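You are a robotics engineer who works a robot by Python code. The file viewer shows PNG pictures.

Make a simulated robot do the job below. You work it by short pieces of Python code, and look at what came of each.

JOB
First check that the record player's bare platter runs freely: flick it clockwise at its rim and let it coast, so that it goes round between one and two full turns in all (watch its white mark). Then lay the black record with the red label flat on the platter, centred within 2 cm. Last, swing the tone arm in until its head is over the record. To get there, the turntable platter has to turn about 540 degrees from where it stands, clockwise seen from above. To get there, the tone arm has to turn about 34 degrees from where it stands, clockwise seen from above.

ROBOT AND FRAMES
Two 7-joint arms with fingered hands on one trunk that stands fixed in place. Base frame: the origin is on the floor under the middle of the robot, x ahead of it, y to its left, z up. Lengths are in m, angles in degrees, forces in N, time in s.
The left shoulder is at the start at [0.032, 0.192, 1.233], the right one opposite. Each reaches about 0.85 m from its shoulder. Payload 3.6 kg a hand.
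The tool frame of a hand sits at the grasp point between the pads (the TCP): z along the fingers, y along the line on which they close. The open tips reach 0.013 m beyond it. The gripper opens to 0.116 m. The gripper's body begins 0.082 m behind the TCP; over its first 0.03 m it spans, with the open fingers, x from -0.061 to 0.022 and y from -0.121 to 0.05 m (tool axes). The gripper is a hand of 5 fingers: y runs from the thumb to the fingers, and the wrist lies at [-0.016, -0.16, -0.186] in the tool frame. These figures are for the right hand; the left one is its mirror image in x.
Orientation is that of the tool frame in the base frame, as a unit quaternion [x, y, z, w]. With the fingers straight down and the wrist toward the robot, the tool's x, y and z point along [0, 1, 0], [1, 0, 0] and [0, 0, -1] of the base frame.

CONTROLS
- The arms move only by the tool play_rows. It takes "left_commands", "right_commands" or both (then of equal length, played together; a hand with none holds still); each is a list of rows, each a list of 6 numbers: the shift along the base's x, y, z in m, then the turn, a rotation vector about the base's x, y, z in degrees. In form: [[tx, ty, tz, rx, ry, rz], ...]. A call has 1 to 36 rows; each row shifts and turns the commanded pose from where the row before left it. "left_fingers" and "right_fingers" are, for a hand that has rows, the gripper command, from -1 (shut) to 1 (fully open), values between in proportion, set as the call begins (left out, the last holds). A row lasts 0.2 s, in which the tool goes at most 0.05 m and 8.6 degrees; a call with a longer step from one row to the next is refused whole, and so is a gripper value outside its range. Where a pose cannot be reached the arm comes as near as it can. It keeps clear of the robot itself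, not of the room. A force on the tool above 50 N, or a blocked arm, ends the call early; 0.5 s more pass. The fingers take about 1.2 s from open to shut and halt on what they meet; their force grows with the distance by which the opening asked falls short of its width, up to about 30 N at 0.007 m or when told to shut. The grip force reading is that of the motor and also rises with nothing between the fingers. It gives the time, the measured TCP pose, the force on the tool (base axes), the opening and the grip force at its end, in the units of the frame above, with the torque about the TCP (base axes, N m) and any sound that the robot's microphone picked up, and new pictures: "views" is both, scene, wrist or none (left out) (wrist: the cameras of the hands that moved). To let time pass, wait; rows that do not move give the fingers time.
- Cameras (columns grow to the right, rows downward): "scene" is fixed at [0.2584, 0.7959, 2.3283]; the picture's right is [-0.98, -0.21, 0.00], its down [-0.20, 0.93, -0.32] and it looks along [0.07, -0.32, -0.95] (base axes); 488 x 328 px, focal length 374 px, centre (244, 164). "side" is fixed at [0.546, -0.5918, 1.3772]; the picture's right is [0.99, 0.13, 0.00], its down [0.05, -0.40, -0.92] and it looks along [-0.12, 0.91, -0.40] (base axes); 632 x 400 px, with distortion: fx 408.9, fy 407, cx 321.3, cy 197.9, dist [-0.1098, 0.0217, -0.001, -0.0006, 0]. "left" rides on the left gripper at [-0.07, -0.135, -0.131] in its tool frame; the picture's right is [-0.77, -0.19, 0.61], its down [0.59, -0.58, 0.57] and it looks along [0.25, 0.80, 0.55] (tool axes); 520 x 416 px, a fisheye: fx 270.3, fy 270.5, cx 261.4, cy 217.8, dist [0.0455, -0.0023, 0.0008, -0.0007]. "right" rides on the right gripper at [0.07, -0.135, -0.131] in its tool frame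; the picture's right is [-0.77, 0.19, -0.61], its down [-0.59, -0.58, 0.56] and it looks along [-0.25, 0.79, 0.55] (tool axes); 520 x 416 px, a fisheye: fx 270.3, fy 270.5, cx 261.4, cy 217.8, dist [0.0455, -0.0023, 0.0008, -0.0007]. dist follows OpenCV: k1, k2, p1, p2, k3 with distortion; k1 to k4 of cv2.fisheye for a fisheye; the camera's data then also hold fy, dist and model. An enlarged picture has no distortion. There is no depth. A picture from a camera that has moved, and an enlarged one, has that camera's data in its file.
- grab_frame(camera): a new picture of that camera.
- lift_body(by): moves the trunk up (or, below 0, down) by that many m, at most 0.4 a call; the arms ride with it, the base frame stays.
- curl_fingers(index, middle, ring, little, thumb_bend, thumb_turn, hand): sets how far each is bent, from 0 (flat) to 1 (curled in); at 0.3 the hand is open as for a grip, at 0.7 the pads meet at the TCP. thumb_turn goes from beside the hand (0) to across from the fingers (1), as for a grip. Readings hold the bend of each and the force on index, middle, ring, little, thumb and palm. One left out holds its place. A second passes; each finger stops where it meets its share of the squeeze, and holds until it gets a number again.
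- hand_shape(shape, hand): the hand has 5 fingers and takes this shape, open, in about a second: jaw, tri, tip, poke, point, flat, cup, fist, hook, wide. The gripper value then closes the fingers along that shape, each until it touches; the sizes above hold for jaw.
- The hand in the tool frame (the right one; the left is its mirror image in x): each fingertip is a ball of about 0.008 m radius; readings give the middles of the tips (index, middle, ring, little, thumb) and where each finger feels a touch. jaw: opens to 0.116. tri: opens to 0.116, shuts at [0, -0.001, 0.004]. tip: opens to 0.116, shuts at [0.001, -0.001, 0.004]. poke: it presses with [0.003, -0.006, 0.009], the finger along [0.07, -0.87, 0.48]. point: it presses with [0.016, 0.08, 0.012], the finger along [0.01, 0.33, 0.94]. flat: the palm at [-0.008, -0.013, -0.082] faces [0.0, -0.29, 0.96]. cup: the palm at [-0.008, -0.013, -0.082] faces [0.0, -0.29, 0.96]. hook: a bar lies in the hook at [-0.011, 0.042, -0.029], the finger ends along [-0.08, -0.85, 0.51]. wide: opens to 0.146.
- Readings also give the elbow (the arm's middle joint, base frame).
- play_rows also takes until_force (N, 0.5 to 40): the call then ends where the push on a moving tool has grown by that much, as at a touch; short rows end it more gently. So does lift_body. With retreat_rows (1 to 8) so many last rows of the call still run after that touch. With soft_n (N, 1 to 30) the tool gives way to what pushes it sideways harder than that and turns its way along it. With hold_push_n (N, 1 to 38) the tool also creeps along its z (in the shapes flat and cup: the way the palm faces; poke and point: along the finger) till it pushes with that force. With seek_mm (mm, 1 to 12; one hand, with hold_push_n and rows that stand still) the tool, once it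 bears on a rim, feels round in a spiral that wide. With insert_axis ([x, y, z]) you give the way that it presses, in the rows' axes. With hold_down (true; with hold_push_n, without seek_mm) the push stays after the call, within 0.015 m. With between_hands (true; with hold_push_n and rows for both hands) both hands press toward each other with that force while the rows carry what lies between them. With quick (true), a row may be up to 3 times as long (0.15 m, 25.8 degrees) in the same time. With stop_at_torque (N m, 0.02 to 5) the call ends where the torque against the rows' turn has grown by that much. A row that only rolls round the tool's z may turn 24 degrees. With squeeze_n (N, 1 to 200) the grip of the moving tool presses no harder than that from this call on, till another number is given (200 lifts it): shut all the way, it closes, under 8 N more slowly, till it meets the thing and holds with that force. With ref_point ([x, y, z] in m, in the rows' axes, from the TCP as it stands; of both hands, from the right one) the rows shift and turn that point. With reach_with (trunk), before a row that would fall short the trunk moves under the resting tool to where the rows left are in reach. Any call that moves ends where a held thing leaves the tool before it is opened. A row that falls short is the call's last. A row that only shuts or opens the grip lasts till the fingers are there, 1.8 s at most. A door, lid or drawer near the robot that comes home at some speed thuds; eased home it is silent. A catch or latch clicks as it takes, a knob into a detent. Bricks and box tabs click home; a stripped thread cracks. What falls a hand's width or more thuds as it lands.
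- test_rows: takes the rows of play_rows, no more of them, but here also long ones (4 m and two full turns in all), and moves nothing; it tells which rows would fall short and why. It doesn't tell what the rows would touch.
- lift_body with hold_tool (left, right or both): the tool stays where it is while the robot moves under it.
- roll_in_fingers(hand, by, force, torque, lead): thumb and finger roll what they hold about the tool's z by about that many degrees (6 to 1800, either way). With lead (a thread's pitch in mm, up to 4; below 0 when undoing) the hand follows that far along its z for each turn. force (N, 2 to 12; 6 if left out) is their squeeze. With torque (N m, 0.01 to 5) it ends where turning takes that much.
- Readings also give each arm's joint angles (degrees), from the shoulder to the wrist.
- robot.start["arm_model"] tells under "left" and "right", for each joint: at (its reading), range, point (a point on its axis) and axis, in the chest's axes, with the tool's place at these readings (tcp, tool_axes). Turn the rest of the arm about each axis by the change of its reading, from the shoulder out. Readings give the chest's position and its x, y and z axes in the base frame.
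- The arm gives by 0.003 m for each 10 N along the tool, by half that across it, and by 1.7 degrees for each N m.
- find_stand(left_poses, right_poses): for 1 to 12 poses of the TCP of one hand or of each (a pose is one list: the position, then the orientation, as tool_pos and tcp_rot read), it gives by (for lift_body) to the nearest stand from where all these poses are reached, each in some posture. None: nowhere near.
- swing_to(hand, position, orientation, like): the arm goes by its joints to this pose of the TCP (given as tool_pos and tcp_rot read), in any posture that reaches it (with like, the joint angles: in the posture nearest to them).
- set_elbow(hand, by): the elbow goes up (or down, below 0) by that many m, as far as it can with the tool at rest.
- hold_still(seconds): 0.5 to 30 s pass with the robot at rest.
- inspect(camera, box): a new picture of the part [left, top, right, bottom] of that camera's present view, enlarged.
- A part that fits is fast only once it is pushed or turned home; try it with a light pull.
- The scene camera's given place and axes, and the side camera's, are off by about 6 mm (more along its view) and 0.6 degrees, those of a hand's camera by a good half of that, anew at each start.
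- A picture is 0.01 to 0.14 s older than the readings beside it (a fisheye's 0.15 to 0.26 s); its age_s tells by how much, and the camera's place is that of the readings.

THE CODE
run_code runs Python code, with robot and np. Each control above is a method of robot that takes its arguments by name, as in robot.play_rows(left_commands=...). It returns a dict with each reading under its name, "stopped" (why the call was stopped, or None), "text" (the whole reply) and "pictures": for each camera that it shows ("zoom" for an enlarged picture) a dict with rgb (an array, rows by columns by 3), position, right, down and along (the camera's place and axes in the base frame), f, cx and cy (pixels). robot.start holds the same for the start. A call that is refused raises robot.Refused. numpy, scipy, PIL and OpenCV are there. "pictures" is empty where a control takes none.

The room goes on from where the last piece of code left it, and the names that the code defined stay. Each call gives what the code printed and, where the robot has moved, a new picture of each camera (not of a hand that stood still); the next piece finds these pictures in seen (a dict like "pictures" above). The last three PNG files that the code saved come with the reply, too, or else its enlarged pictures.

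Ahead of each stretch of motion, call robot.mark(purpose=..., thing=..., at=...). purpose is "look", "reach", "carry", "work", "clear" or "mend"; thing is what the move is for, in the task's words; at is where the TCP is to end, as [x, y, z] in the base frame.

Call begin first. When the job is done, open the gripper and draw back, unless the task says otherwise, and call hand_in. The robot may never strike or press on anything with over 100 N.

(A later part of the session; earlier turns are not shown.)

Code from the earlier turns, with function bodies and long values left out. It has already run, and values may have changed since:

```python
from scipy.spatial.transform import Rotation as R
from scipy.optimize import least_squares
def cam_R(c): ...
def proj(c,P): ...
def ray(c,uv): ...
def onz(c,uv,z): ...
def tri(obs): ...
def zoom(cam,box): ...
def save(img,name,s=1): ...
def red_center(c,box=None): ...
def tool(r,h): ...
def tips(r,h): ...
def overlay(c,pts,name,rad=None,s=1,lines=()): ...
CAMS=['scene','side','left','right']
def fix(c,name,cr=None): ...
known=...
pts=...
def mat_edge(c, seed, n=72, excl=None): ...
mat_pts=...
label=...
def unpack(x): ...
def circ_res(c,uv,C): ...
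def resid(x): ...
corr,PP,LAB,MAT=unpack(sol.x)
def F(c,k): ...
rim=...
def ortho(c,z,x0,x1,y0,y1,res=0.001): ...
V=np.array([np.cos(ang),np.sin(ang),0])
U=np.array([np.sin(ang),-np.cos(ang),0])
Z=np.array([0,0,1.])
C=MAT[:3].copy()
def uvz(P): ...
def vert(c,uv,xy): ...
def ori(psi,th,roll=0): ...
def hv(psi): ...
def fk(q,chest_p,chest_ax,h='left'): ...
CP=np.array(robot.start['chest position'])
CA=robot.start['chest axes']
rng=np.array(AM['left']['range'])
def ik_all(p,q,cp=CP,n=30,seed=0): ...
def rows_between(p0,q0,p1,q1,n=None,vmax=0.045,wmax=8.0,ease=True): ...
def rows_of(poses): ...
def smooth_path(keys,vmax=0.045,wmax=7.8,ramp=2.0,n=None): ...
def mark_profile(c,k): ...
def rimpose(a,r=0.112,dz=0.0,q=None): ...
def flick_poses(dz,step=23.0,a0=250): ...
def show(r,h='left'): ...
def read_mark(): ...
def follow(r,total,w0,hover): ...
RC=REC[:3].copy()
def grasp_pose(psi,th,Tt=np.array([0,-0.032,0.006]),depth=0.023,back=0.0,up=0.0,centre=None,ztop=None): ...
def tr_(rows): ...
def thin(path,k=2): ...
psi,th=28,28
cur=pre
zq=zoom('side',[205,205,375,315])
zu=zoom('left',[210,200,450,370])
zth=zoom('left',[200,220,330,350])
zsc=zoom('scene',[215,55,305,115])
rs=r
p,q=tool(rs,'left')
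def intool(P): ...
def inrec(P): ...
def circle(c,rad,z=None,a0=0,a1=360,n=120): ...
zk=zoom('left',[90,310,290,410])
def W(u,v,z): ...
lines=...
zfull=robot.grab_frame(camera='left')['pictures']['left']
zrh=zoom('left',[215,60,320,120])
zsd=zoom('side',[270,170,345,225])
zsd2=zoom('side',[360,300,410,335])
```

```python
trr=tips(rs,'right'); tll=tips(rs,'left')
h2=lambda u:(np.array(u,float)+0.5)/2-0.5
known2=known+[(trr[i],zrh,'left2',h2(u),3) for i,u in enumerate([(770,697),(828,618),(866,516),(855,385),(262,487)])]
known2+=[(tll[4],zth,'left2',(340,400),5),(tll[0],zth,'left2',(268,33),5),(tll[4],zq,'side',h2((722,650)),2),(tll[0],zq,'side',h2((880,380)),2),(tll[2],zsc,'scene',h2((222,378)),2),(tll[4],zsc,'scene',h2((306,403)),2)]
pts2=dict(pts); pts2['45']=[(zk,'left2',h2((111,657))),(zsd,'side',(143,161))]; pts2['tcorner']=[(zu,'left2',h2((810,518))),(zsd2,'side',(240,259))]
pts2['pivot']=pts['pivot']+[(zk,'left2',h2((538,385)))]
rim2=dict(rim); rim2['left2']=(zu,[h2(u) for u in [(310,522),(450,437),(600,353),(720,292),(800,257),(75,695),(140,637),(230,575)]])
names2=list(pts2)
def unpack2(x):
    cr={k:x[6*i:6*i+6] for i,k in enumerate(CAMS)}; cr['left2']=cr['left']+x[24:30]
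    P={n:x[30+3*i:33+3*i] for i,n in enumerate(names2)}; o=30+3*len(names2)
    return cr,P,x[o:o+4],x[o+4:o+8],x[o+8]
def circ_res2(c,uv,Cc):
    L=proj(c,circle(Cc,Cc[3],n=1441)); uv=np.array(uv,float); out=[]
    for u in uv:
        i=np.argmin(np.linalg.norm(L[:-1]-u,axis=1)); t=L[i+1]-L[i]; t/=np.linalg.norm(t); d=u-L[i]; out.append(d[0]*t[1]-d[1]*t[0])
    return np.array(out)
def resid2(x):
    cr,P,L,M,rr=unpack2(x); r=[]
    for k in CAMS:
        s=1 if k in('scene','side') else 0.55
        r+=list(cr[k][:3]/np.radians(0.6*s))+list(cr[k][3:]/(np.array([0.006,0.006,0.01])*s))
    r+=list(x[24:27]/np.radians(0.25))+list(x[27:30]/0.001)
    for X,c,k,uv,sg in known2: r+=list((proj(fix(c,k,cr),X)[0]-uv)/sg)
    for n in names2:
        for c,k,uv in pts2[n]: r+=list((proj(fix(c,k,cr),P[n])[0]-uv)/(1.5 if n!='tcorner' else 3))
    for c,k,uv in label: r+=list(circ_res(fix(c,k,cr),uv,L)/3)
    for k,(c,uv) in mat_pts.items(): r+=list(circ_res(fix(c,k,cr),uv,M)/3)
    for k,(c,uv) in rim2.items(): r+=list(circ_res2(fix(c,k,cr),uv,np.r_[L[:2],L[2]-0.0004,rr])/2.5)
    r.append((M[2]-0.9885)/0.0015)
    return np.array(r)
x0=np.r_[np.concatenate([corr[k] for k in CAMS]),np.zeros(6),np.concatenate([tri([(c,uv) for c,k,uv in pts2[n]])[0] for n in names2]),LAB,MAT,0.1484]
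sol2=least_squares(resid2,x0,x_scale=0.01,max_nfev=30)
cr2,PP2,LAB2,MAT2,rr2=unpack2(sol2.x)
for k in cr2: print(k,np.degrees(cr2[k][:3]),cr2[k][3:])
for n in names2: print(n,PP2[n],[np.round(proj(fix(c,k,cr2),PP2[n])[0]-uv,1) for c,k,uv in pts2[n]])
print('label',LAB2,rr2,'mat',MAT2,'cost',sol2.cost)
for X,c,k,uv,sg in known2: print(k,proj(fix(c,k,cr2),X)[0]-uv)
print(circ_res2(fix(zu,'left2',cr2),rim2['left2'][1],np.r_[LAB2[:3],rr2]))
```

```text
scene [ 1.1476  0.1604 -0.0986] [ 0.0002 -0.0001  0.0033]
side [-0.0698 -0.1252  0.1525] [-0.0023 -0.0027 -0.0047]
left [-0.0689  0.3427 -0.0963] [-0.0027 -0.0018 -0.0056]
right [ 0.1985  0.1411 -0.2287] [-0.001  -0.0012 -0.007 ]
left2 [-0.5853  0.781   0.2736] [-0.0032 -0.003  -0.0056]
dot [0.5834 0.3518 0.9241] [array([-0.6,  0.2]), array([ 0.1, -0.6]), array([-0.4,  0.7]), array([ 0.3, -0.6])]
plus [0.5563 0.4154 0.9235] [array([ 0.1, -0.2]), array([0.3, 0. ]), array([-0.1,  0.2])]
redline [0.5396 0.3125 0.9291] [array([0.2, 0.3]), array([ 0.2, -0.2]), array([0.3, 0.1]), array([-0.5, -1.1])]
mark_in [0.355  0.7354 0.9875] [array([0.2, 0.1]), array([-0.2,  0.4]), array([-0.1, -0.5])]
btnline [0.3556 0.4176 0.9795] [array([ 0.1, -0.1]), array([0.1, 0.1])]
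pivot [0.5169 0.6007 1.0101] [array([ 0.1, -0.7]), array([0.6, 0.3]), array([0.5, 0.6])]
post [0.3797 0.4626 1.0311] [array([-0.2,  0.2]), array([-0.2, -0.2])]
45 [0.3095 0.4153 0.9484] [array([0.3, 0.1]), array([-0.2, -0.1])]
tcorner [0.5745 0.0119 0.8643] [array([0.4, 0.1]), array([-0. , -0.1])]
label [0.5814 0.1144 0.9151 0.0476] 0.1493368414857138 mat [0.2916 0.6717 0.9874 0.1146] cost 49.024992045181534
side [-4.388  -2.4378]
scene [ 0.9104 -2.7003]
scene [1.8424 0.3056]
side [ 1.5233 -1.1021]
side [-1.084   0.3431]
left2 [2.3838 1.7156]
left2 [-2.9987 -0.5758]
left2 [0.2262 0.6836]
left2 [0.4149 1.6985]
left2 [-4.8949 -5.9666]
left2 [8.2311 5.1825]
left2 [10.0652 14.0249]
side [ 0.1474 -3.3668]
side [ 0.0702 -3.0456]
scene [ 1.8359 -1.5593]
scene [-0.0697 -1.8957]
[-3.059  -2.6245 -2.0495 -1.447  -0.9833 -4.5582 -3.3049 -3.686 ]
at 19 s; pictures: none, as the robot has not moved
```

```python
known2=known+[(trr[i],zrh,'left2',h2(u),3) for i,u in enumerate([(770,697),(828,618),(866,516),(855,385),(262,487)])]
known2+=[(tll[4],zth,'left',(340,400),6),(tll[0],zth,'left',(268,33),6)]
def resid2(x):
    cr,P,L,M,rr=unpack2(x); r=[]
    for k in CAMS:
        s=1 if k in('scene','side') else 0.55
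        r+=list(cr[k][:3]/np.radians(0.6*s))+list(cr[k][3:]/(np.array([0.006,0.006,0.01])*s))
    r+=list(x[24:27]/np.radians(0.4))+list(x[27:30]/0.008)
    for X,c,k,uv,sg in known2: r+=list((proj(fix(c,k,cr),X)[0]-uv)/sg)
    for n in names2:
        for c,k,uv in pts2[n]: r+=list((proj(fix(c,k,cr),P[n])[0]-uv)/(1.5 if n!='tcorner' else 3))
    for c,k,uv in label: r+=list(circ_res(fix(c,k,cr),uv,L)/3)
    for k,(c,uv) in mat_pts.items(): r+=list(circ_res(fix(c,k,cr),uv,M)/3)
    for k,(c,uv) in rim2.items(): r+=list(circ_res2(fix(c,k,cr),uv,np.r_[L[:2],L[2]-0.0004,rr])/2.5)
    r.append((M[2]-0.9885)/0.0015)
    return np.array(r)
sol2=least_squares(resid2,sol2.x,x_scale=0.01,max_nfev=30)
cr2,PP2,LAB2,MAT2,rr2=unpack2(sol2.x)
for k in cr2: print(k,np.degrees(cr2[k][:3]),cr2[k][3:])
print('left2 shift in base',cam_R(zu).T@sol2.x[27:30])
for n in names2: print(n,PP2[n])
print('label',LAB2,rr2,'mat',MAT2,'cost',sol2.cost)
for X,c,k,uv,sg in known2: print(k,proj(fix(c,k,cr2),X)[0]-uv)
def oriB(psi,phi,roll=0):
    h=hv(psi); t=np.radians(phi); z=h*np.cos(t)-Z*np.sin(t); y=-(h*np.sin(t)+Z*np.cos(t)); x=np.cross(y,z)
    return R.from_rotvec(h*np.radians(roll))*R.from_matrix(np.stack([x,y,z],1))
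for nm,p_,q_ in (('pick28/15',RC-0.135*hv(28),oriB(28,15)),('pick10/15',RC-0.135*hv(10),oriB(10,15)),('place15',C-0.135*hv(44.5),oriB(44.5,15)),('place45',C-0.135*hv(44.5),oriB(44.5,45))):
    sols=ik_all(p_,q_,n=20); print(nm,robot.find_stand(left_poses=[list(p_)+list(q_.as_quat())])['text'])
    for s in sorted(sols,key=lambda s:(s[5]>0,s[2])):
        P=fk(s,CP,CA)[2]; print('  ',np.round(s),'elbow',np.round(P[3],2),'wrist',np.round(P[5],2))
```

```text
scene [ 0.9834  0.1121 -0.0839] [-0.0009  0.0014  0.0092]
side [-0.0254 -0.1389  0.1854] [-0.0029 -0.0043 -0.0021]
left [-0.112   0.0685  0.0761] [-0.0035 -0.0028 -0.005 ]
right [ 0.2196  0.0918 -0.1715] [ 0.0004 -0.0008 -0.0078]
left2 [-0.1768  0.1398  0.2133] [-0.0087 -0.0076 -0.0046]
left2 shift in base [-0.0034 -0.0004  0.0062]
dot [0.5825 0.3494 0.9262]
plus [0.5555 0.4128 0.9255]
redline [0.5389 0.3103 0.9312]
mark_in [0.3552 0.7315 0.9887]
btnline [0.3559 0.4155 0.981 ]
pivot [0.5166 0.5978 1.011 ]
post [0.3798 0.4606 1.0323]
45 [0.3102 0.411  0.9509]
tcorner [0.5737 0.0114 0.8668]
label [0.5804 0.1123 0.9184 0.0474] 0.14867843720166266 mat [0.2921 0.6684 0.9886 0.1139] cost 25.3001894293573
side [-1.8532 -0.8108]
scene [ 0.4064 -1.9546]
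scene [0.5382 0.9063]
side [ 1.8396 -1.397 ]
side [-0.0668  0.2856]
left2 [2.4893 2.436 ]
left2 [-2.511   0.1841]
left2 [1.0165 1.3477]
left2 [1.24   1.8296]
left2 [-3.2863 -5.146 ]
left [-1.0657 -4.6017]
left [-0.8056  5.2105]
pick28/15 by: 0.0
   [  70.   30.  -77.  113.   47. -103.  -58.] elbow [0.35 0.26 1.14] wrist [ 0.35 -0.03  1.12]
   [  57.   25.  -64.  113.   35. -113.  -70.] elbow [0.32 0.25 1.08] wrist [ 0.35 -0.03  1.12]
   [  21.  -15.  -25.  111.  -33. -114. -136.] elbow [0.15 0.09 0.95] wrist [ 0.35 -0.03  1.12]
   [  21.  -16.  -25.  111.  -33. -114. -137.] elbow [0.14 0.09 0.95] wrist [ 0.35 -0.03  1.12]
   [  19.  -19.  -23.  111.  -37. -112. -140.] elbow [0.13 0.07 0.95] wrist [ 0.35 -0.03  1.12]
   [  86.   32.  -93.  113. -123.   89.  132.] elbow [0.37 0.24 1.22] wrist [ 0.35 -0.03  1.12]
   [  72.   31.  -79.  113. -131.  101.  123.] elbow [0.35 0.26 1.15] wrist [ 0.35 -0.03  1.12]
   [ 21. -16. -25. 111. 147. 114.  43.] elbow [0.14 0.09 0.95] wrist [ 0.35 -0.03  1.12]
   [ 17. -23. -22. 111. 140. 109.  37.] elbow [0.12 0.06 0.96] wrist [ 0.35 -0.03  1.12]
pick10/15 by: 0.0
   [ 117.   30. -132.  128.   50.  -52.  -33.] elbow [0.35 0.2  1.37] wrist [0.31 0.05 1.12]
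   [ 82.  46. -95. 129.  47. -83. -62.] elbow [0.34 0.32 1.22] wrist [0.31 0.05 1.12]
   [ 70.  46. -83. 129.  43. -91. -70.] elbow [0.33 0.33 1.17] wrist [0.31 0.05 1.12]
   [  54.   41.  -66.  128.   36. -102.  -83.] elbow [0.3  0.34 1.1 ] wrist [0.31 0.05 1.12]
   [  33.   26.  -44.  127.   17. -115. -110.] elbow [0.22 0.29 0.99] wrist [0.31 0.05 1.12]
   [  71.   46.  -83.  129. -136.   91.  110.] elbow [0.33 0.33 1.17] wrist [0.31 0.05 1.12]
   [  53.   41.  -65.  128. -145.  103.   96.] elbow [0.29 0.34 1.09] wrist [0.31 0.05 1.12]
   [  40.   32.  -51.  128. -155.  111.   80.] elbow [0.25 0.31 1.02] wrist [0.31 0.05 1.12]
   [  36.   29.  -47.  128. -160.  113.   75.] elbow [0.24 0.3  1.  ] wrist [0.31 0.05 1.12]
   [  33.   26.  -43.  127. -164.  115.   70.] elbow [0.22 0.29 0.99] wrist [0.31 0.05 1.12]
   [ 15.  -4. -24. 126. 162. 115.  28.] elbow [0.12 0.15 0.93] wrist [0.31 0.05 1.12]
   [  8. -22. -16. 126. 147. 106.   8.] elbow [0.08 0.07 0.95] wrist [0.31 0.05 1.12]
place15 by: 0.0
   [ 31. 143. -92. 136.  29. -15. -72.] elbow [-0.02  0.41  1.45] wrist [0.11 0.46 1.19]
   [ 24. 143. -87. 136.  16. -13. -56.] elbow [0.   0.41 1.45] wrist [0.11 0.46 1.19]
   [  7. 144. -78. 135. -21. -13. -14.] elbow [0.04 0.4  1.47] wrist [0.11 0.46 1.19]
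   [ -65.   56.   55.  133.   61.  -68. -133.] elbow [-0.18  0.43  1.21] wrist [0.11 0.46 1.19]
   [ -66.   57.   55.  133.   61.  -67. -132.] elbow [-0.18  0.43  1.22] wrist [0.11 0.46 1.19]
   [ -21.   29.   64.  135.   45. -111. -164.] elbow [-0.08  0.36  0.99] wrist [0.11 0.46 1.19]
   [  62.   23.  110.  135.  -42. -114.   90.] elbow [0.32 0.29 1.09] wrist [0.11 0.46 1.19]
   [ 80.  31. 118. 135. -52. -99.  75.] elbow [0.35 0.3  1.19] wrist [0.11 0.46 1.19]
   [  9. 144. -79. 135. 163.  13. 161.] elbow [0.04 0.4  1.46] wrist [0.11 0.46 1.19]
   [  -9.  147.  -69.  135.  133.   19. -162.] elbow [0.09 0.39 1.47] wrist [0.11 0.46 1.19]
   [ -64.   56.   55.  133. -119.   69.   47.] elbow [-0.18  0.43  1.21] wrist [0.11 0.46 1.19]
   [ -65.   57.   55.  133. -119.   67.   48.] elbow [-0.18  0.43  1.21] wrist [0.11 0.46 1.19]
   [ 165.   75.  113.  132.  136.   24. -168.] elbow [0.11 0.41 1.48] wrist [0.11 0.46 1.19]
   [  78.   30.  117.  135.  129.  100. -103.] elbow [0.35 0.3  1.18] wrist [0.11 0.46 1.19]
   [  90.   37.  121.  134.  124.   88. -112.] elbow [0.35 0.31 1.25] wrist [0.11 0.46 1.19]
place45 by: 0.0
   [ -40.   68.   52.  110.   83. -105. -143.] elbow [-0.08  0.48  1.17] wrist [0.19 0.55 1.23]
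   [ -66.   79.   58.  108.   95.  -85. -143.] elbow [-0.08  0.48  1.27] wrist [0.19 0.55 1.23]
   [  70.   29.  100.  112.  -80. -109.   97.] elbow [0.33 0.31 1.15] wrist [0.19 0.55 1.23]
   [  81.  136. -107.  112.  -74.   68.   30.] elbow [-0.06  0.46  1.35] wrist [0.19 0.55 1.23]
   [ 12. 138. -66. 112. -38.  42.   9.] elbow [0.04 0.42 1.44] wrist [0.19 0.55 1.23]
   [-17. 147. -54. 111.  -3.  35. -19.] elbow [0.12 0.39 1.46] wrist [0.19 0.55 1.23]
   [-64.  78.  57. 109. -85.  86.  37.] elbow [-0.09  0.48  1.27] wrist [0.19 0.55 1.23]
   [ 66.  29.  97. 112. 103. 114. -82.] elbow [0.32 0.31 1.13] wrist [0.19 0.55 1.23]
   [103.  41. 118. 111.  78.  71. -82.] elbow [0.34 0.31 1.32] wrist [0.19 0.55 1.23]
at 19 s; pictures: scene, side
```

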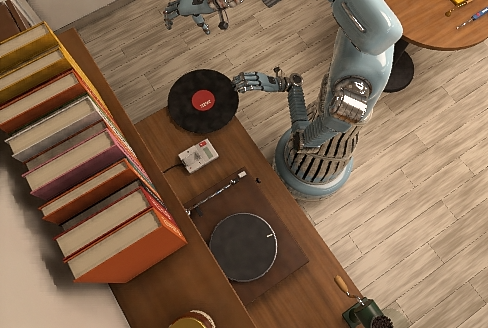

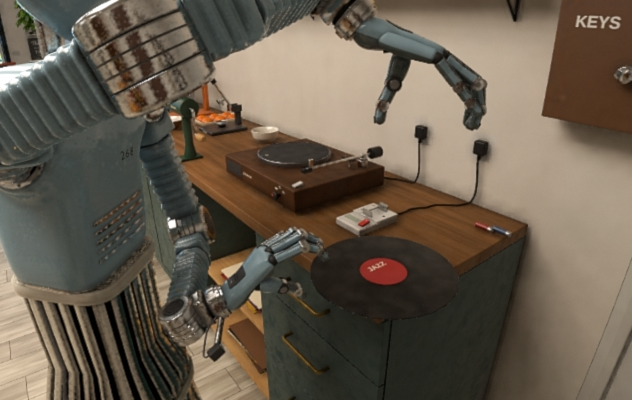

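```python
corr={k:cr2[k] for k in CAMS}; PP=PP2; RC=LAB2[:3].copy(); RAD=0.1487; C=MAT2[:3].copy()
HP=np.array([[-0.009,0.046,0.005,0.009],[0.01,0.046,0.005,0.009],[0.027,0.046,0,0.009],[0.044,0.048,-0.016,0.009],[0,-0.045,0.005,0.009],[-0.005,-0.031,-0.044,0.014],
  [-0.022,0.05,-0.045,0.012],[0.042,0.05,-0.055,0.012],[-0.02,0.012,-0.098,0.015],[0.05,0.0,-0.105,0.015],[0.0,-0.09,-0.14,0.04],[-0.07,-0.135,-0.131,0.025],[0.016,-0.16,-0.186,0.05]])
def d_box(P,lo,hi):
    Q=uvz(P); d=np.maximum(np.maximum(lo-Q,Q-hi),0); return np.linalg.norm(d,axis=1)
def d_disc(P,c,rad):
    return np.hypot(np.maximum(np.linalg.norm(P[:,:2]-c[:2],axis=1)-rad,0),P[:,2]-c[2])
def clear(pose,rec=True):
    P=pose[0]+pose[1].apply(HP[:,:3])
    d={'table':d_box(P,np.array([-2,-0.266,0]),np.array([0.67,0.3,0.903])),'handle':d_box(P,np.array([0.3,-0.31,0.7]),np.array([0.6,-0.26,0.81])),'plinth':d_box(P,np.array([-0.165,-0.166,0.9]),np.array([0.246,0.167,0.9686])),'arm':d_box(P,np.array([0.195,-0.12,0.9]),np.array([0.225,0.17,1.035]))}
    if rec: d['rec']=d_disc(P,RC,RAD)
    return {k:round(float((v-HP[:,3]).min()),3) for k,v in d.items()}
FT=np.array([0.0,0.009,0.005])
def poseB(psi,phi,depth=0.018,back=0.0,up=0.0,centre=None,ztop=None):
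    c=RC if centre is None else centre; q=oriB(psi,phi)
    t=c-(RAD-depth+back)*hv(psi); t[2]=(c[2] if ztop is None else ztop)-0.003-0.008+up
    return t-q.apply(FT),q
CPn=np.array(rs['chest position']); CAn=rs['chest axes']; qnow=np.array(rs['left_joint angles'])
def ik_near(p_,q_,q0,cp=None,w=0.002):
    cp=CPn if cp is None else cp
    def f(x):
        a,b,_=fk(x,cp,CAn); return np.r_[(a-p_)*10,(b*q_.inv()).as_rotvec(),w*np.radians(x-q0)]
    s=least_squares(f,np.clip(q0,rng[:,0]+.1,rng[:,1]-.1),bounds=(rng[:,0],rng[:,1]),max_nfev=80); return s.x,np.linalg.norm(s.fun[:6])
preB=poseB(20,19,back=0.04)
qg,e=ik_near(*preB,np.array([70,40,-80,120,45,-95,-62.])); print(qg,e,preB[0])
for t in np.linspace(0,1,13):
    a,b,P=fk(qnow+(qg-qnow)*t,CPn,CAn); print(round(t,2),np.round(a,3),'elbow',np.round(P[3],2),'wrist',np.round(P[5],2),clear((a,b)))
```

```text
[  70.5416   35.1296  -79.4284  124.1259   49.9051 -100.0491  -58.6675] 6.69087950947621e-07 [0.4183 0.0533 0.9175]
0.0 [0.442 0.038 0.944] elbow [0.13 0.21 0.93] wrist [ 0.22 -0.06  0.89] {'table': 0.076, 'handle': 0.091, 'plinth': 0.299, 'arm': 0.34, 'rec': 0.021}
0.08 [0.463 0.043 0.927] elbow [0.15 0.22 0.94] wrist [ 0.24 -0.06  0.91] {'table': 0.052, 'handle': 0.073, 'plinth': 0.309, 'arm': 0.348, 'rec': 0.023}
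0.17 [0.479 0.045 0.912] elbow [0.18 0.23 0.95] wrist [ 0.25 -0.05  0.92] {'table': 0.026, 'handle': 0.061, 'plinth': 0.326, 'arm': 0.363, 'rec': 0.009}
0.25 [0.49  0.045 0.9  ] elbow [0.2  0.24 0.96] wrist [ 0.27 -0.05  0.94] {'table': 0.004, 'handle': 0.055, 'plinth': 0.333, 'arm': 0.374, 'rec': -0.006}
0.33 [0.496 0.042 0.891] elbow [0.22 0.24 0.98] wrist [ 0.28 -0.04  0.96] {'table': -0.005, 'handle': 0.056, 'plinth': 0.33, 'arm': 0.37, 'rec': -0.01}
0.42 [0.498 0.04  0.886] elbow [0.24 0.25 0.99] wrist [ 0.29 -0.04  0.98] {'table': -0.008, 'handle': 0.061, 'plinth': 0.327, 'arm': 0.367, 'rec': -0.003}
0.5 [0.497 0.038 0.884] elbow [0.26 0.25 1.01] wrist [ 0.29 -0.03  1.  ] {'table': -0.004, 'handle': 0.058, 'plinth': 0.324, 'arm': 0.364, 'rec': -0.005}
0.58 [0.491 0.036 0.885] elbow [0.28 0.26 1.03] wrist [ 0.3  -0.03  1.03] {'table': 0.008, 'handle': 0.046, 'plinth': 0.323, 'arm': 0.362, 'rec': -0.005}
0.67 [0.483 0.036 0.888] elbow [0.3  0.27 1.05] wrist [ 0.3  -0.02  1.05] {'table': 0.023, 'handle': 0.036, 'plinth': 0.322, 'arm': 0.362, 'rec': -0.004}
0.75 [0.472 0.038 0.893] elbow [0.31 0.27 1.08] wrist [ 0.31 -0.02  1.07] {'table': 0.035, 'handle': 0.033, 'plinth': 0.312, 'arm': 0.362, 'rec': -0.001}
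0.83 [0.457 0.041 0.9  ] elbow [0.33 0.27 1.1 ] wrist [ 0.31 -0.01  1.09] {'table': 0.045, 'handle': 0.039, 'plinth': 0.295, 'arm': 0.34, 'rec': 0.012}
0.92 [0.44  0.046 0.908] elbow [0.34 0.28 1.13] wrist [ 0.31 -0.01  1.11] {'table': 0.058, 'handle': 0.049, 'plinth': 0.286, 'arm': 0.323, 'rec': 0.022}
1.0 [0.418 0.053 0.918] elbow [0.34 0.28 1.15] wrist [ 0.31 -0.    1.13] {'table': 0.071, 'handle': 0.063, 'plinth': 0.285, 'arm': 0.314, 'rec': 0.031}
at 19 s; pictures: none, as the robot has not moved
```

```python
def turnover(preB,qg,bump,n=24):
    out=[cur]; ts=np.linspace(0,1,200); Q=[fk(qnow+(qg-qnow)*t,CPn,CAn)[1] for t in ts]
    e0=cur[1]*Q[0].inv(); e1=preB[1]*Q[-1].inv()
    Q=[R.from_rotvec((1-t)*e0.as_rotvec()+t*e1.as_rotvec())*q_ for t,q_ in zip(ts,Q)]
    keys=[(cur[0]+(preB[0]-cur[0])*t+np.array(bump)*np.sin(np.pi*t)**0.8 if 0<t<1 else (cur[0] if t==0 else preB[0]),q_) for t,q_ in list(zip(ts,Q))[::9]+[(1.0,preB[1])]]
    return smooth_path(keys,wmax=8.3,ramp=1.0)
def mincl(path,rec=True):
    cs=[clear(p_,rec) for p_ in path]; return {k:min(c[k] for c in cs) for k in cs[0]}
for psiB in (20,12,28):
    preB=poseB(psiB,19,back=0.04); qg,e=ik_near(*preB,np.array([70,40,-80,120,45,-95,-62.]))
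    for bump in ((-0.02,-0.02,0),(-0.005,-0.045,0),(0.01,-0.07,0)):
        path=turnover(preB,qg,bump); rows=rows_of(path); print(psiB,bump,len(rows),mincl(path),tr_(rows+rows_of([preB,poseB(psiB,19)])))
```

```text
20 (-0.02, -0.02, 0) 25 {'table': 0.071, 'handle': 0.063, 'plinth': 0.285, 'arm': 0.314, 'rec': 0.007} left hand would fall short: row 23, 24, 25 (row 23: the arm would meet the robot's body; short by 0.003 m and 7.0 degrees; another posture of the arm reaches the last pose; with reach_with the robot looks for a place from which the rows are in reach)
20 (-0.005, -0.045, 0) 25 {'table': 0.071, 'handle': 0.063, 'plinth': 0.285, 'arm': 0.314, 'rec': 0.012} left hand would fall short: row 23, 24, 25 (row 23: the arm would meet the robot's body; short by 0.005 m and 6.0 degrees; another posture of the arm reaches the last pose; with reach_with the robot looks for a place from which the rows are in reach)
20 (0.01, -0.07, 0) 25 {'table': 0.071, 'handle': 0.063, 'plinth': 0.285, 'arm': 0.314, 'rec': 0.02} every row is in reach
12 (-0.02, -0.02, 0) 25 {'table': 0.058, 'handle': 0.058, 'plinth': 0.252, 'arm': 0.279, 'rec': 0.005} every row is in reach
12 (-0.005, -0.045, 0) 25 {'table': 0.058, 'handle': 0.058, 'plinth': 0.252, 'arm': 0.279, 'rec': 0.01} every row is in reach
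12 (0.01, -0.07, 0) 25 {'table': 0.058, 'handle': 0.058, 'plinth': 0.252, 'arm': 0.279, 'rec': 0.018} every row is in reach
28 (-0.02, -0.02, 0) 24 {'table': 0.073, 'handle': 0.069, 'plinth': 0.298, 'arm': 0.339, 'rec': 0.007} left hand would fall short: row 21, 22, 23, 24 (row 21: the arm would meet the robot's body; short by 0.002 m and 5.0 degrees; another posture of the arm reaches the last pose; with reach_with the robot looks for a place from which the rows are in reach)
28 (-0.005, -0.045, 0) 24 {'table': 0.074, 'handle': 0.069, 'plinth': 0.298, 'arm': 0.339, 'rec': 0.014} left hand would fall short: row 21, 22, 23, 24 (row 21: the arm would meet the robot's body; short by 0.002 m and 4.0 degrees; another posture of the arm reaches the last pose; with reach_with the robot looks for a place from which the rows are in reach)
28 (0.01, -0.07, 0) 24 {'table': 0.074, 'handle': 0.069, 'plinth': 0.298, 'arm': 0.339, 'rec': 0.02} left hand would fall short: row 22, 23, 24 (row 22: the arm would meet the robot's body; short by 0.009 m and 8.0 degrees; another posture of the arm reaches the last pose; with reach_with the robot looks for a place from which the rows are in reach)
at 19 s; pictures: scene, side
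```

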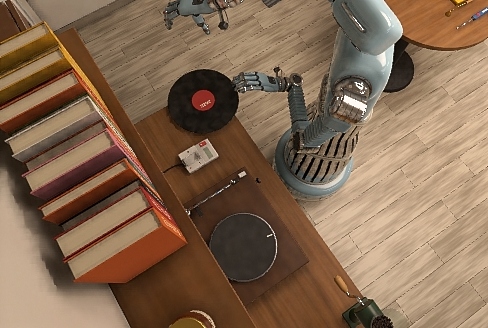

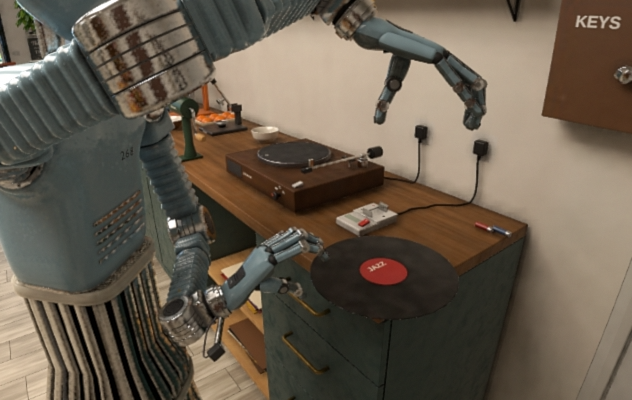

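```python
psiB=14
preB=poseB(psiB,19,back=0.04); qg,e=ik_near(*preB,np.array([70,40,-80,120,45,-95,-62.]))
path=turnover(preB,qg,(0.0,-0.06,0)); rows=rows_of(path); print(len(rows),mincl(path))
gB=poseB(psiB,19)
def carry_keys(mid,phi=19):
    return [gB]+[(np.array(p_),oriB(a,phi)) for p_,a in mid]+[poseB(44.5,phi,centre=C,ztop=0.9916,up=0.07),poseB(44.5,phi,centre=C,ztop=0.9916,up=0.012),poseB(44.5,48,centre=C,ztop=0.9916),poseB(44.5,48,centre=C,ztop=0.9916,back=0.04)]
mids={'a':[((0.46,0.09,1.0),14),((0.47,0.28,1.08),22),((0.36,0.48,1.09),35)],'b':[((0.46,0.09,1.0),14),((0.46,0.28,1.08),5),((0.36,0.48,1.09),20)],'c':[((0.46,0.09,1.0),14),((0.43,0.28,1.08),30),((0.33,0.48,1.09),44)]}
for nm,mid in mids.items(): print(nm,tr_(rows+rows_of([preB]+carry_keys(mid))))
def margin_scan(pose,dz,q0):
    cp=CPn+[0,0,dz]; best=None
    x,e=ik_near(*pose,q0,cp)
    mid=rng.mean(1); half=(rng[:,1]-rng[:,0])/2
    def f(x):
        a,b,_=fk(x,cp,CAn); return np.r_[(a-pose[0])*100,10*(b*pose[1].inv()).as_rotvec(),0.3*((x-mid)/half)**3]
    s=least_squares(f,np.clip(x,rng[:,0]+.1,rng[:,1]-.1),bounds=(rng[:,0],rng[:,1]),max_nfev=100); return s.x,fk(s.x,cp,CAn)[2][3]
for dz in (0,0.12,0.22):
    print('dz',dz); q0=qg
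    ks=[preB]+carry_keys(mids['a'])
    for k0,k1 in zip(ks[:-1],ks[1:]):
        for p_ in smooth_path([k0,k1],ramp=0,vmax=0.08,wmax=15)[1:]: q0,el=margin_scan(p_,dz,q0)
        print('  ',np.round(k1[0],2),np.round(q0),np.round(el,2))
```

```text
25 {'table': 0.062, 'handle': 0.059, 'plinth': 0.26, 'arm': 0.288, 'rec': 0.017}
a every row is in reach
b every row is in reach
c every row is in reach
dz 0
   [0.45 0.08 0.92] [ 89.  43. -99. 124.  56. -77. -59.] [0.35 0.3  1.25]
   [0.46 0.09 1.  ] [100.  51. -96. 127.  69. -76. -64.] [0.34 0.31 1.32]
   [0.47 0.28 1.08] [ 93.  88. -82. 130.  79. -78. -93.] [0.2  0.45 1.33]
   [0.36 0.48 1.09] [  66.  127.  -69.  131.   88.  -61. -117.] [-0.    0.46  1.37]
   [0.2  0.58 1.06] [  67.  147.  -90.  130.   91.  -56. -131.] [-0.1   0.41  1.39]
   [0.2  0.58 1.  ] [ 16. 146. -80. 132.  55.  -6. -90.] [0.02 0.39 1.47]
   [0.2  0.58 0.99] [  68.  131.  -98.  107.  114.  -66. -154.] [-0.03  0.46  1.37]
   [0.17 0.55 0.99] [  65.  137.  -97.  116.  113.  -63. -152.] [-0.05  0.44  1.38]
dz 0.12
   [0.45 0.08 0.92] [ 66.  37. -94. 110.  37. -78. -66.] [0.33 0.3  1.24]
   [0.46 0.09 1.  ] [ 81.  43. -97. 120.  49. -77. -63.] [0.35 0.31 1.33]
   [0.47 0.28 1.08] [ 71.  80. -81. 129.  59. -73. -85.] [0.22 0.46 1.38]
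   [0.36 0.48 1.09] [ 15. 120. -44. 130.  65. -42. -95.] [0.06 0.47 1.49]
   [0.2  0.58 1.06] [ 15. 134. -82. 130.  11. -14. -49.] [0.03 0.44 1.55]
   [0.2  0.58 1.  ] [  3. 123. -74. 126.  -4. -20. -34.] [0.06 0.47 1.5 ]
   [0.2  0.58 0.99] [ 10. 117. -65. 102. -55.  39.  21.] [0.06 0.48 1.47]
   [0.17 0.55 0.99] [ 10. 121. -70. 111. -57.  32.  24.] [0.05 0.47 1.49]
dz 0.22
   [0.45 0.08 0.92] [ 45.  29. -84.  92.  22. -73. -79.] [0.26 0.29 1.25]
   [0.46 0.09 1.  ] [ 61.  37. -91. 107.  34. -76. -70.] [0.31 0.31 1.33]
   [0.47 0.28 1.08] [ 56.  71. -79. 121.  43. -69. -83.] [0.23 0.45 1.41]
   [0.36 0.48 1.09] [  4. 100. -40. 123.  46. -48. -90.] [0.07 0.5  1.48]
   [0.2  0.58 1.06] [ -2. 115. -69. 121.  -3. -24. -36.] [0.06 0.49 1.55]
   [0.2  0.58 1.  ] [ -4. 103. -68. 113.  -2. -27. -42.] [0.05 0.5  1.49]
   [0.2  0.58 0.99] [ -24.   90.  -19.   90.   97.  -49. -147.] [0.01 0.5  1.44]
   [0.17 0.55 0.99] [ -14.  102.  -45.  100.  104.  -32. -144.] [0.05 0.5  1.49]
at 19 s; pictures: scene, side
```

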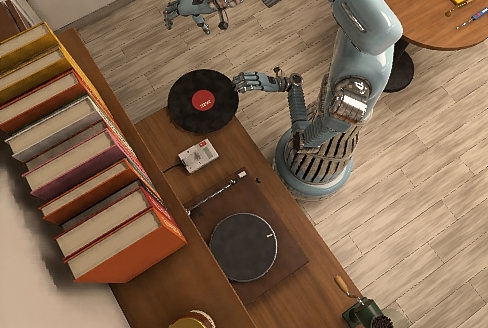

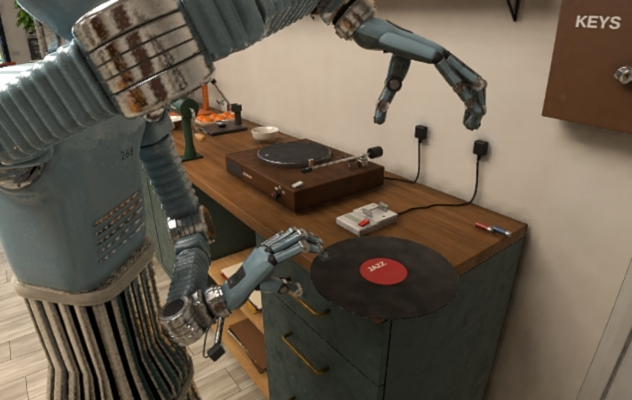

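```python
print(tr_(rows))
robot.mark(purpose='reach',thing='the black record with the red label, at its overhanging edge, thumb on top',at=[float(x) for x in preB[0]])
r=robot.play_rows(left_commands=rows,left_fingers=-0.5); cur=preB; show(r); print(preB[0],preB[1].as_quat())
r=robot.curl_fingers(hand='left',ring=1.0,little=1.0); show(r); rs=r
zq=zoom('side',[235,175,385,305]); overlay(F(zq,'side'),tips(r,'left'),'a.png',0.008,s=2,lines=[circle(RC,RAD)])
zth=zoom('left',[190,180,330,320]); overlay(F(zth,'left'),tips(r,'left'),'b.png',0.008,s=2,lines=[circle(RC,RAD)])
```

```text
every row is in reach
t 24.5 stopped None
  tool_pos [0.4121, 0.0715, 0.9166]
  tcp_rot [0.639, -0.503, 0.361, -0.457]
  force [1.5, 0.5, 0.2]
  ft_torque [0.0, 0.0, 0.01]
  opening 0.0285
  bend [0.6, 0.6, 0.6, 0.6, 0.6, 1.0]
  finger forces [0.0, 0.0, 0.0, 0.0, 0.0, 0.0]
  fingertips [[-0.0078, 0.0217, 0.0047], [0.0096, 0.0238, 0.0044], [0.027, 0.0237, 0.0004], [0.0437, 0.0257, -0.0158], [0.0001, -0.0231, 0.0032]]
  joint angles [52.1, 35.0, -63.7, 129.7, 37.8, -110.3, -78.1]
  elbow [0.2928, 0.3126, 1.0733]
[0.413  0.0706 0.9175] [ 0.6415 -0.5012  0.3575 -0.4576]
t 25.8 stopped None
  tool_pos [0.4122, 0.0712, 0.9166]
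  tcp_rot [0.641, -0.501, 0.359, -0.457]
  force [0.3, -0.8, 0.3]
  ft_torque [0.04, 0.02, 0.05]
  opening 0.0304
  bend [0.6, 0.6, 0.79, 0.77, 0.65, 1.0]
  finger forces [0.1, 0.0, 0.0, 0.0, 0.0, 0.0]
  fingertips [[-0.0078, 0.0217, 0.0047], [0.0096, 0.0238, 0.0044], [0.0276, -0.013, -0.0163], [0.04, -0.0078, -0.0242], [0.0001, -0.0231, 0.0032]]
  joint angles [52.1, 34.9, -63.6, 129.6, 37.8, -110.4, -78.0]
  elbow [0.2928, 0.3126, 1.0733]
at 26 s; pictures: scene, left, side, a.png, b.png
```

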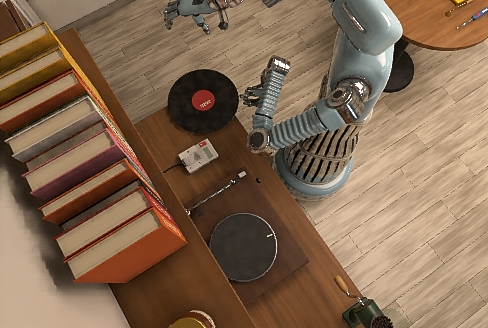

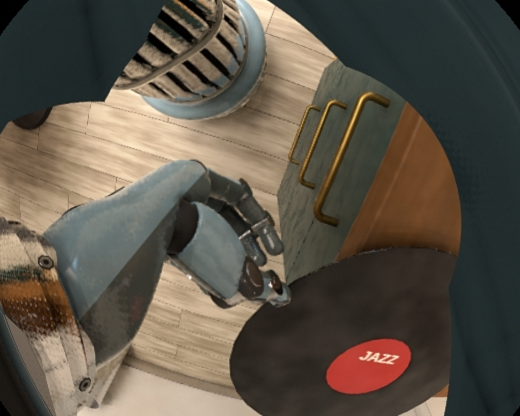

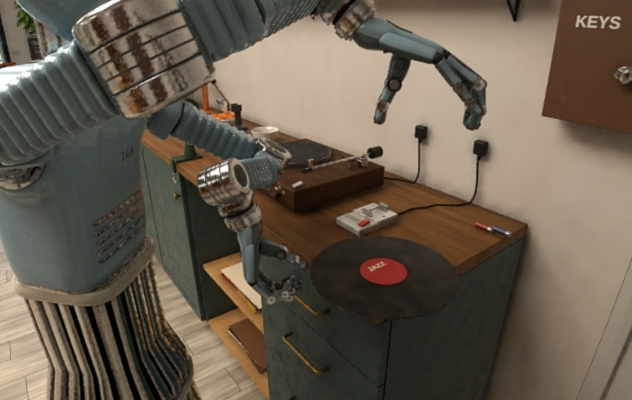

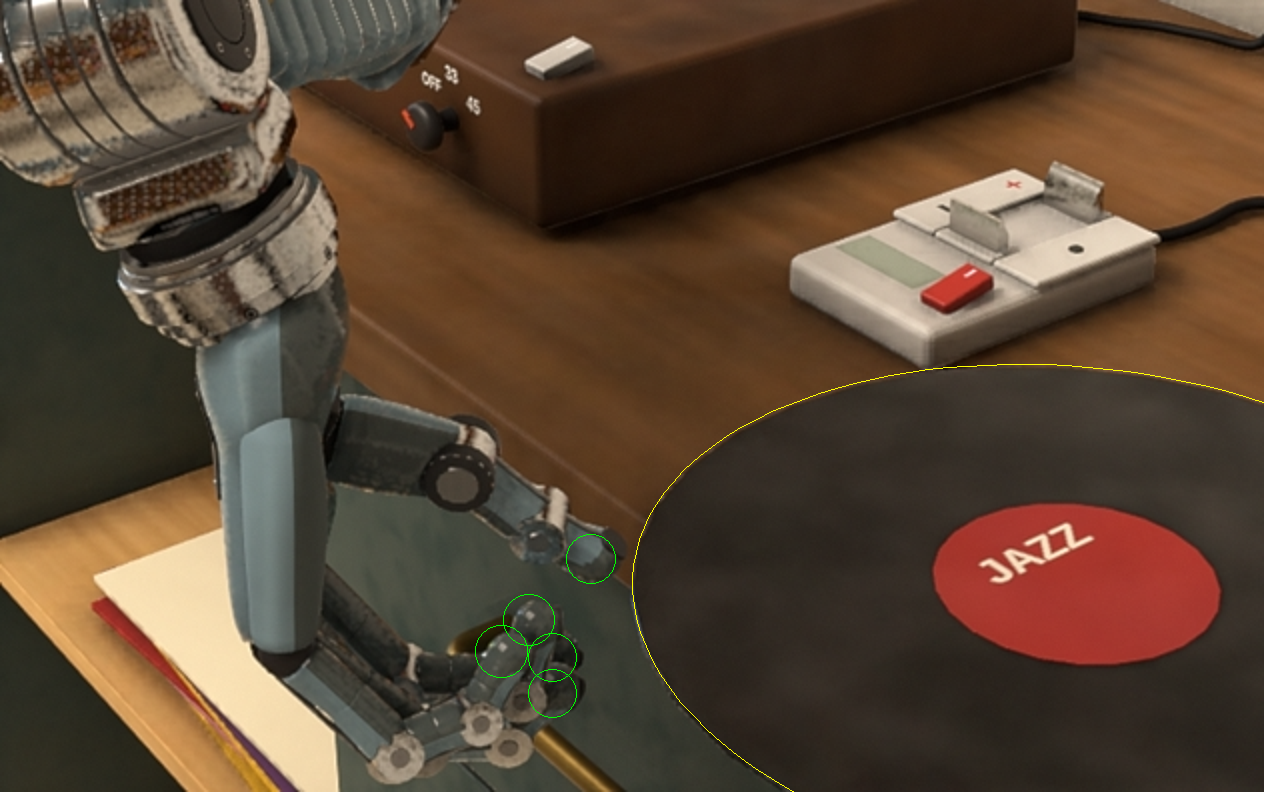

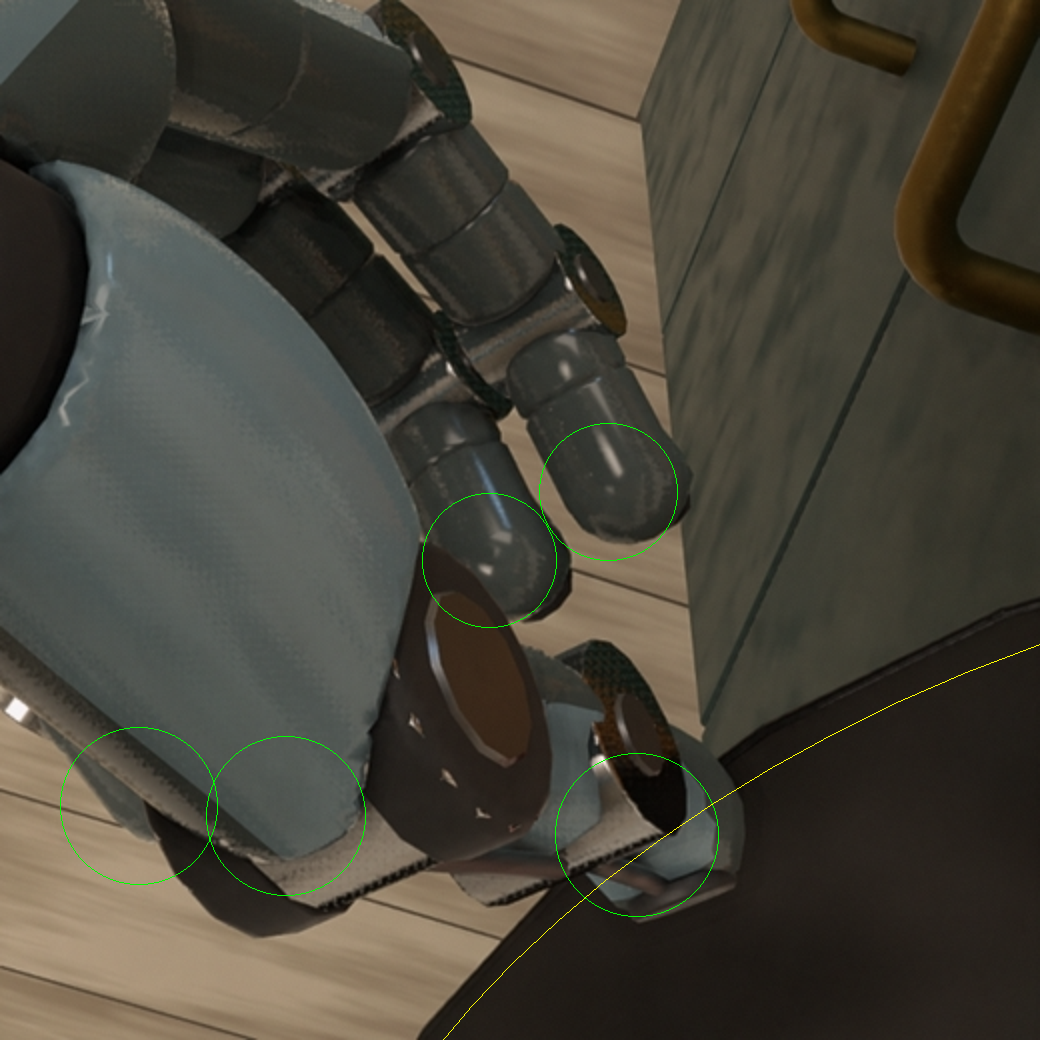

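```python
print(r['text'])
t=robot.test_rows(left_commands=[[0,0,0,0,0,0]]); print(t['text']); print(tips(r,'left'))
p,q=tool(rs,'left'); psi=psiB
zq2=zoom('side',[248,238,318,310]); save(zq2['rgb'],'a.png',2)
for nm,a,b in (('IP',(548,522),(570,770)),('MCP',(462,460),(370,750)),('tip',(592,556),(655,825))):
    P,e=tri([(F(zq,'side'),h2(a)),(F(zth,'left'),h2(b))]); print(nm,intool(P),inrec(P),e)
print(inrec(tips(rs,'left')))
zsc=zoom('scene',[215,55,305,135]); overlay(F(zsc,'scene'),tips(r,'left'),'c.png',0.008,s=2,lines=[circle(RC,RAD)])
```

```text
time: 25.8
left_tool_pos: [0.4122, 0.0712, 0.9166]
left_tcp_rot: [0.641, -0.501, 0.359, -0.457]
left_force: [0.3, -0.8, 0.3]
left_mean force: [0.4, 0.09, -0.16]
left_ft_torque: [0.04, 0.02, 0.05]
left_opening: 0.0304
left_gripper_force: 0.0
left_shape: fingers
left_bend: [0.6, 0.6, 0.79, 0.77, 0.65, 1.0]
left_finger forces: [0.1, 0.0, 0.0, 0.0, 0.0, 0.0]
left_fingertips: [[-0.0078, 0.0217, 0.0047], [0.0096, 0.0238, 0.0044], [0.0276, -0.013, -0.0163], [0.04, -0.0078, -0.0242], [0.0001, -0.0231, 0.0032]]
left_joint angles: [52.1, 34.9, -63.6, 129.6, 37.8, -110.4, -78.0]
left_elbow: [0.2928, 0.3126, 1.0733]
right_tool_pos: [0.6196, 0.0181, 1.2519]
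right_tcp_rot: [0.707, 0.707, -0.001, -0.001]
right_force: [0.5, 0.3, 0.4]
right_mean force: [-0.15, -0.15, 0.31]
right_ft_torque: [0.0, 0.0, 0.0]
right_opening: 0.1159
right_gripper_force: 0.0
right_shape: jaw
right_bend: [0.3, 0.3, 0.3, 0.3, 0.3, 0.98]
right_finger forces: [0.0, 0.0, 0.1, 0.0, 0.1, 0.1]
right_fingertips: [[0.0086, 0.0657, 0.0052], [-0.0095, 0.0654, 0.0048], [-0.0279, 0.067, -0.0003], [-0.0431, 0.0661, -0.0199], [-0.0003, -0.0671, 0.0037]]
right_joint angles: [107.1, 41.0, -65.6, 86.4, -116.7, 86.4, -112.3]
right_elbow: [0.3462, -0.2495, 1.3581]
trunk travel left (down, up): [-0.424, 0.338]
chest position: [0.0198, 0.0001, 1.2307]
chest axes: [[0.9979, 0.0, -0.0649], [0.0, 1.0, -0.0001], [0.0649, 0.0001, 0.9979]]
every row is in reach
left fingertips at the last pose, as now bent (base frame): [[0.408, 0.078, 0.895], [0.411, 0.061, 0.895], [0.408, 0.042, 0.935], [0.402, 0.027, 0.933], [0.423, 0.074, 0.938]]
[[0.4078 0.0781 0.8945]
 [0.4111 0.061  0.8927]
 [0.4079 0.0418 0.9342]
 [0.402  0.0275 0.9319]
 [0.4224 0.0737 0.9374]]
IP [-0.0048 -0.029  -0.0144] [[-0.0289  0.0056  0.9487]] [0.0014 0.0014]
MCP [-0.0059 -0.0443 -0.047 ] [[-0.0548  0.0068  0.9737]] [0.0002 0.0002]
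tip [-0.0019 -0.0231  0.0036] [[-0.0138  0.0027  0.9373]] [0.0001 0.0001]
[[-0.0273  0.0085  0.8945]
 [-0.0283 -0.0089  0.8927]
 [-0.036  -0.0268  0.9342]
 [-0.0452 -0.0392  0.9319]
 [-0.0142  0.0007  0.9374]]
at 26 s; pictures: scene, side, a.png, c.png
```

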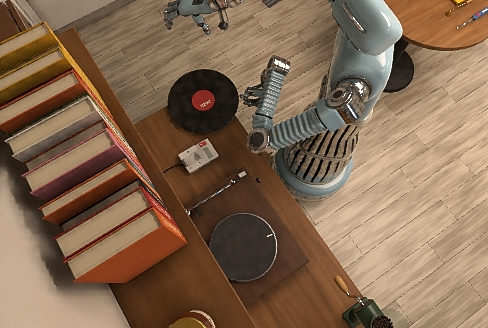

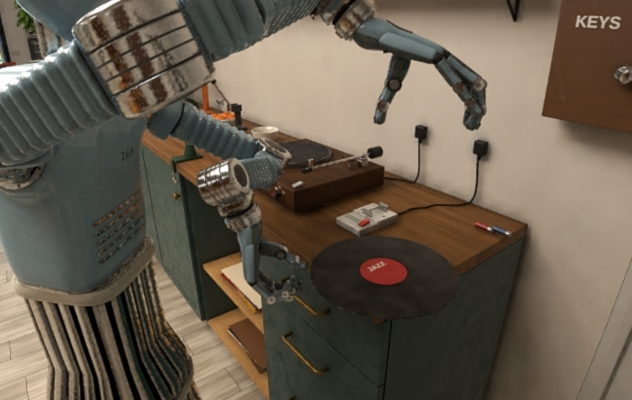

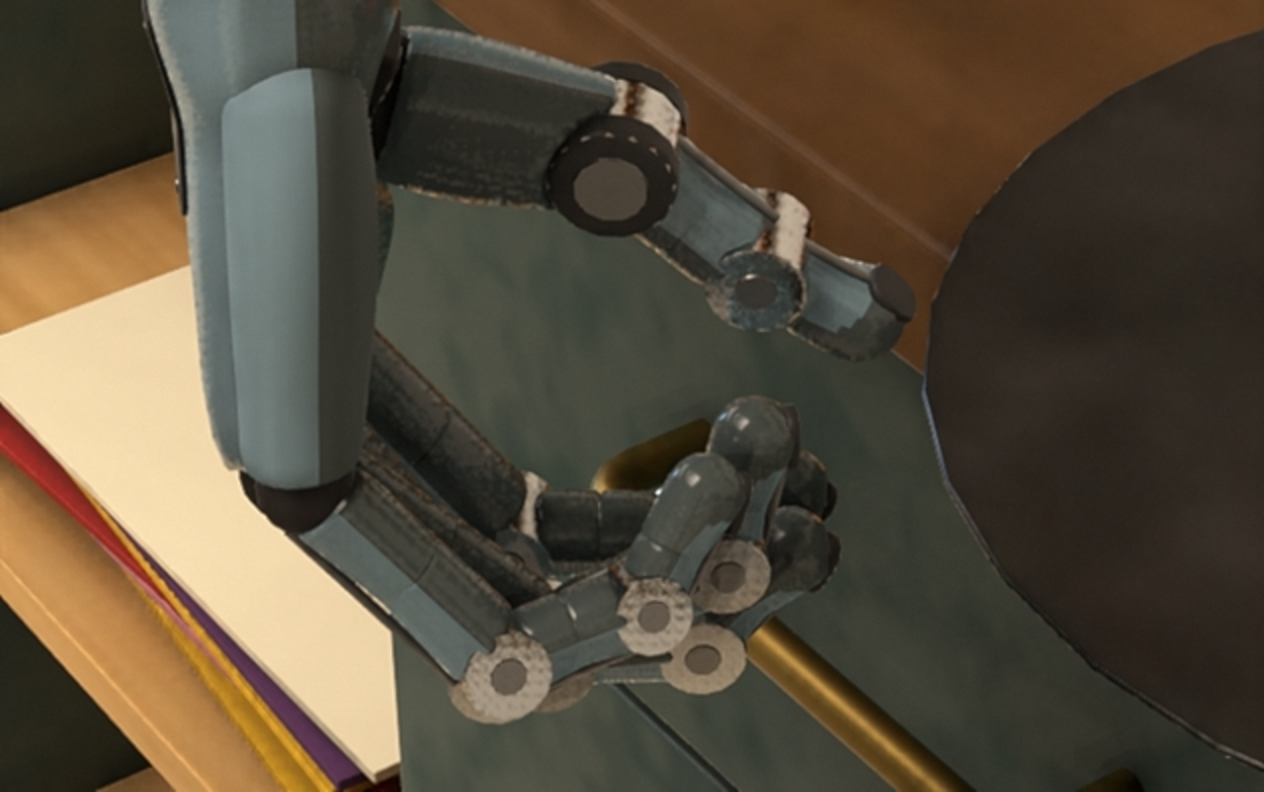

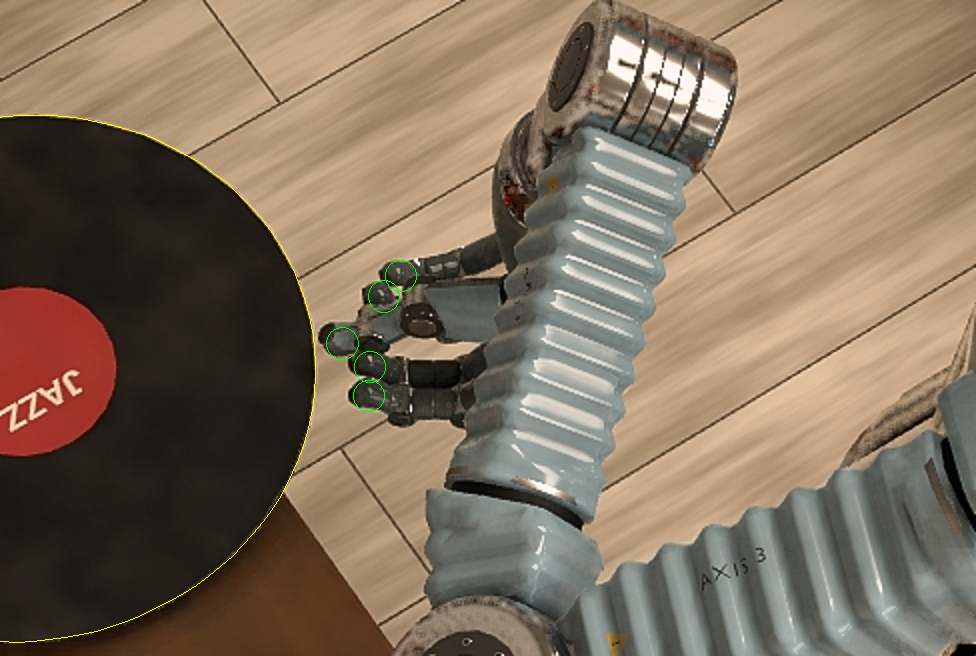

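```python
r=robot.curl_fingers(hand='left',thumb_bend=1.0,index=0.42,middle=0.42); show(r); rs=r; print(inrec(tips(rs,'left')))
zq2=zoom('side',[248,238,328,322]); overlay(F(zq2,'side'),tips(r,'left'),'a.png',0.008,s=2,lines=[circle(RC,RAD)])
zth=zoom('left',[190,180,330,320]); overlay(F(zth,'left'),tips(r,'left'),'b.png',0.008,s=2,lines=[circle(RC,RAD)])
```

```text
t 27.1 stopped None
  tool_pos [0.4122, 0.0712, 0.9167]
  tcp_rot [0.641, -0.5, 0.359, -0.458]
  force [0.7, -1.4, 0.4]
  ft_torque [-0.03, 0.03, 0.02]
  opening 0.0181
  bend [0.42, 0.42, 0.95, 0.92, 0.69, 1.0]
  finger forces [0.0, 0.1, 0.0, 0.0, 0.0, 0.1]
  fingertips [[-0.009, 0.0477, 0.0046], [0.0095, 0.0479, 0.0039], [0.024, -0.0359, -0.0494], [0.0356, -0.0312, -0.0502], [-0.0071, 0.0205, -0.0112]]
  joint angles [52.1, 34.9, -63.6, 129.6, 37.8, -110.4, -78.0]
  elbow [0.2928, 0.3126, 1.0733]
[[-0.0357  0.0097  0.87  ]
 [-0.0365 -0.0088  0.8701]
 [-0.0599 -0.0231  0.9667]
 [-0.0622 -0.0347  0.9625]
 [-0.0419  0.0078  0.9009]]
at 27 s; pictures: scene, left, side, a.png, b.png
```

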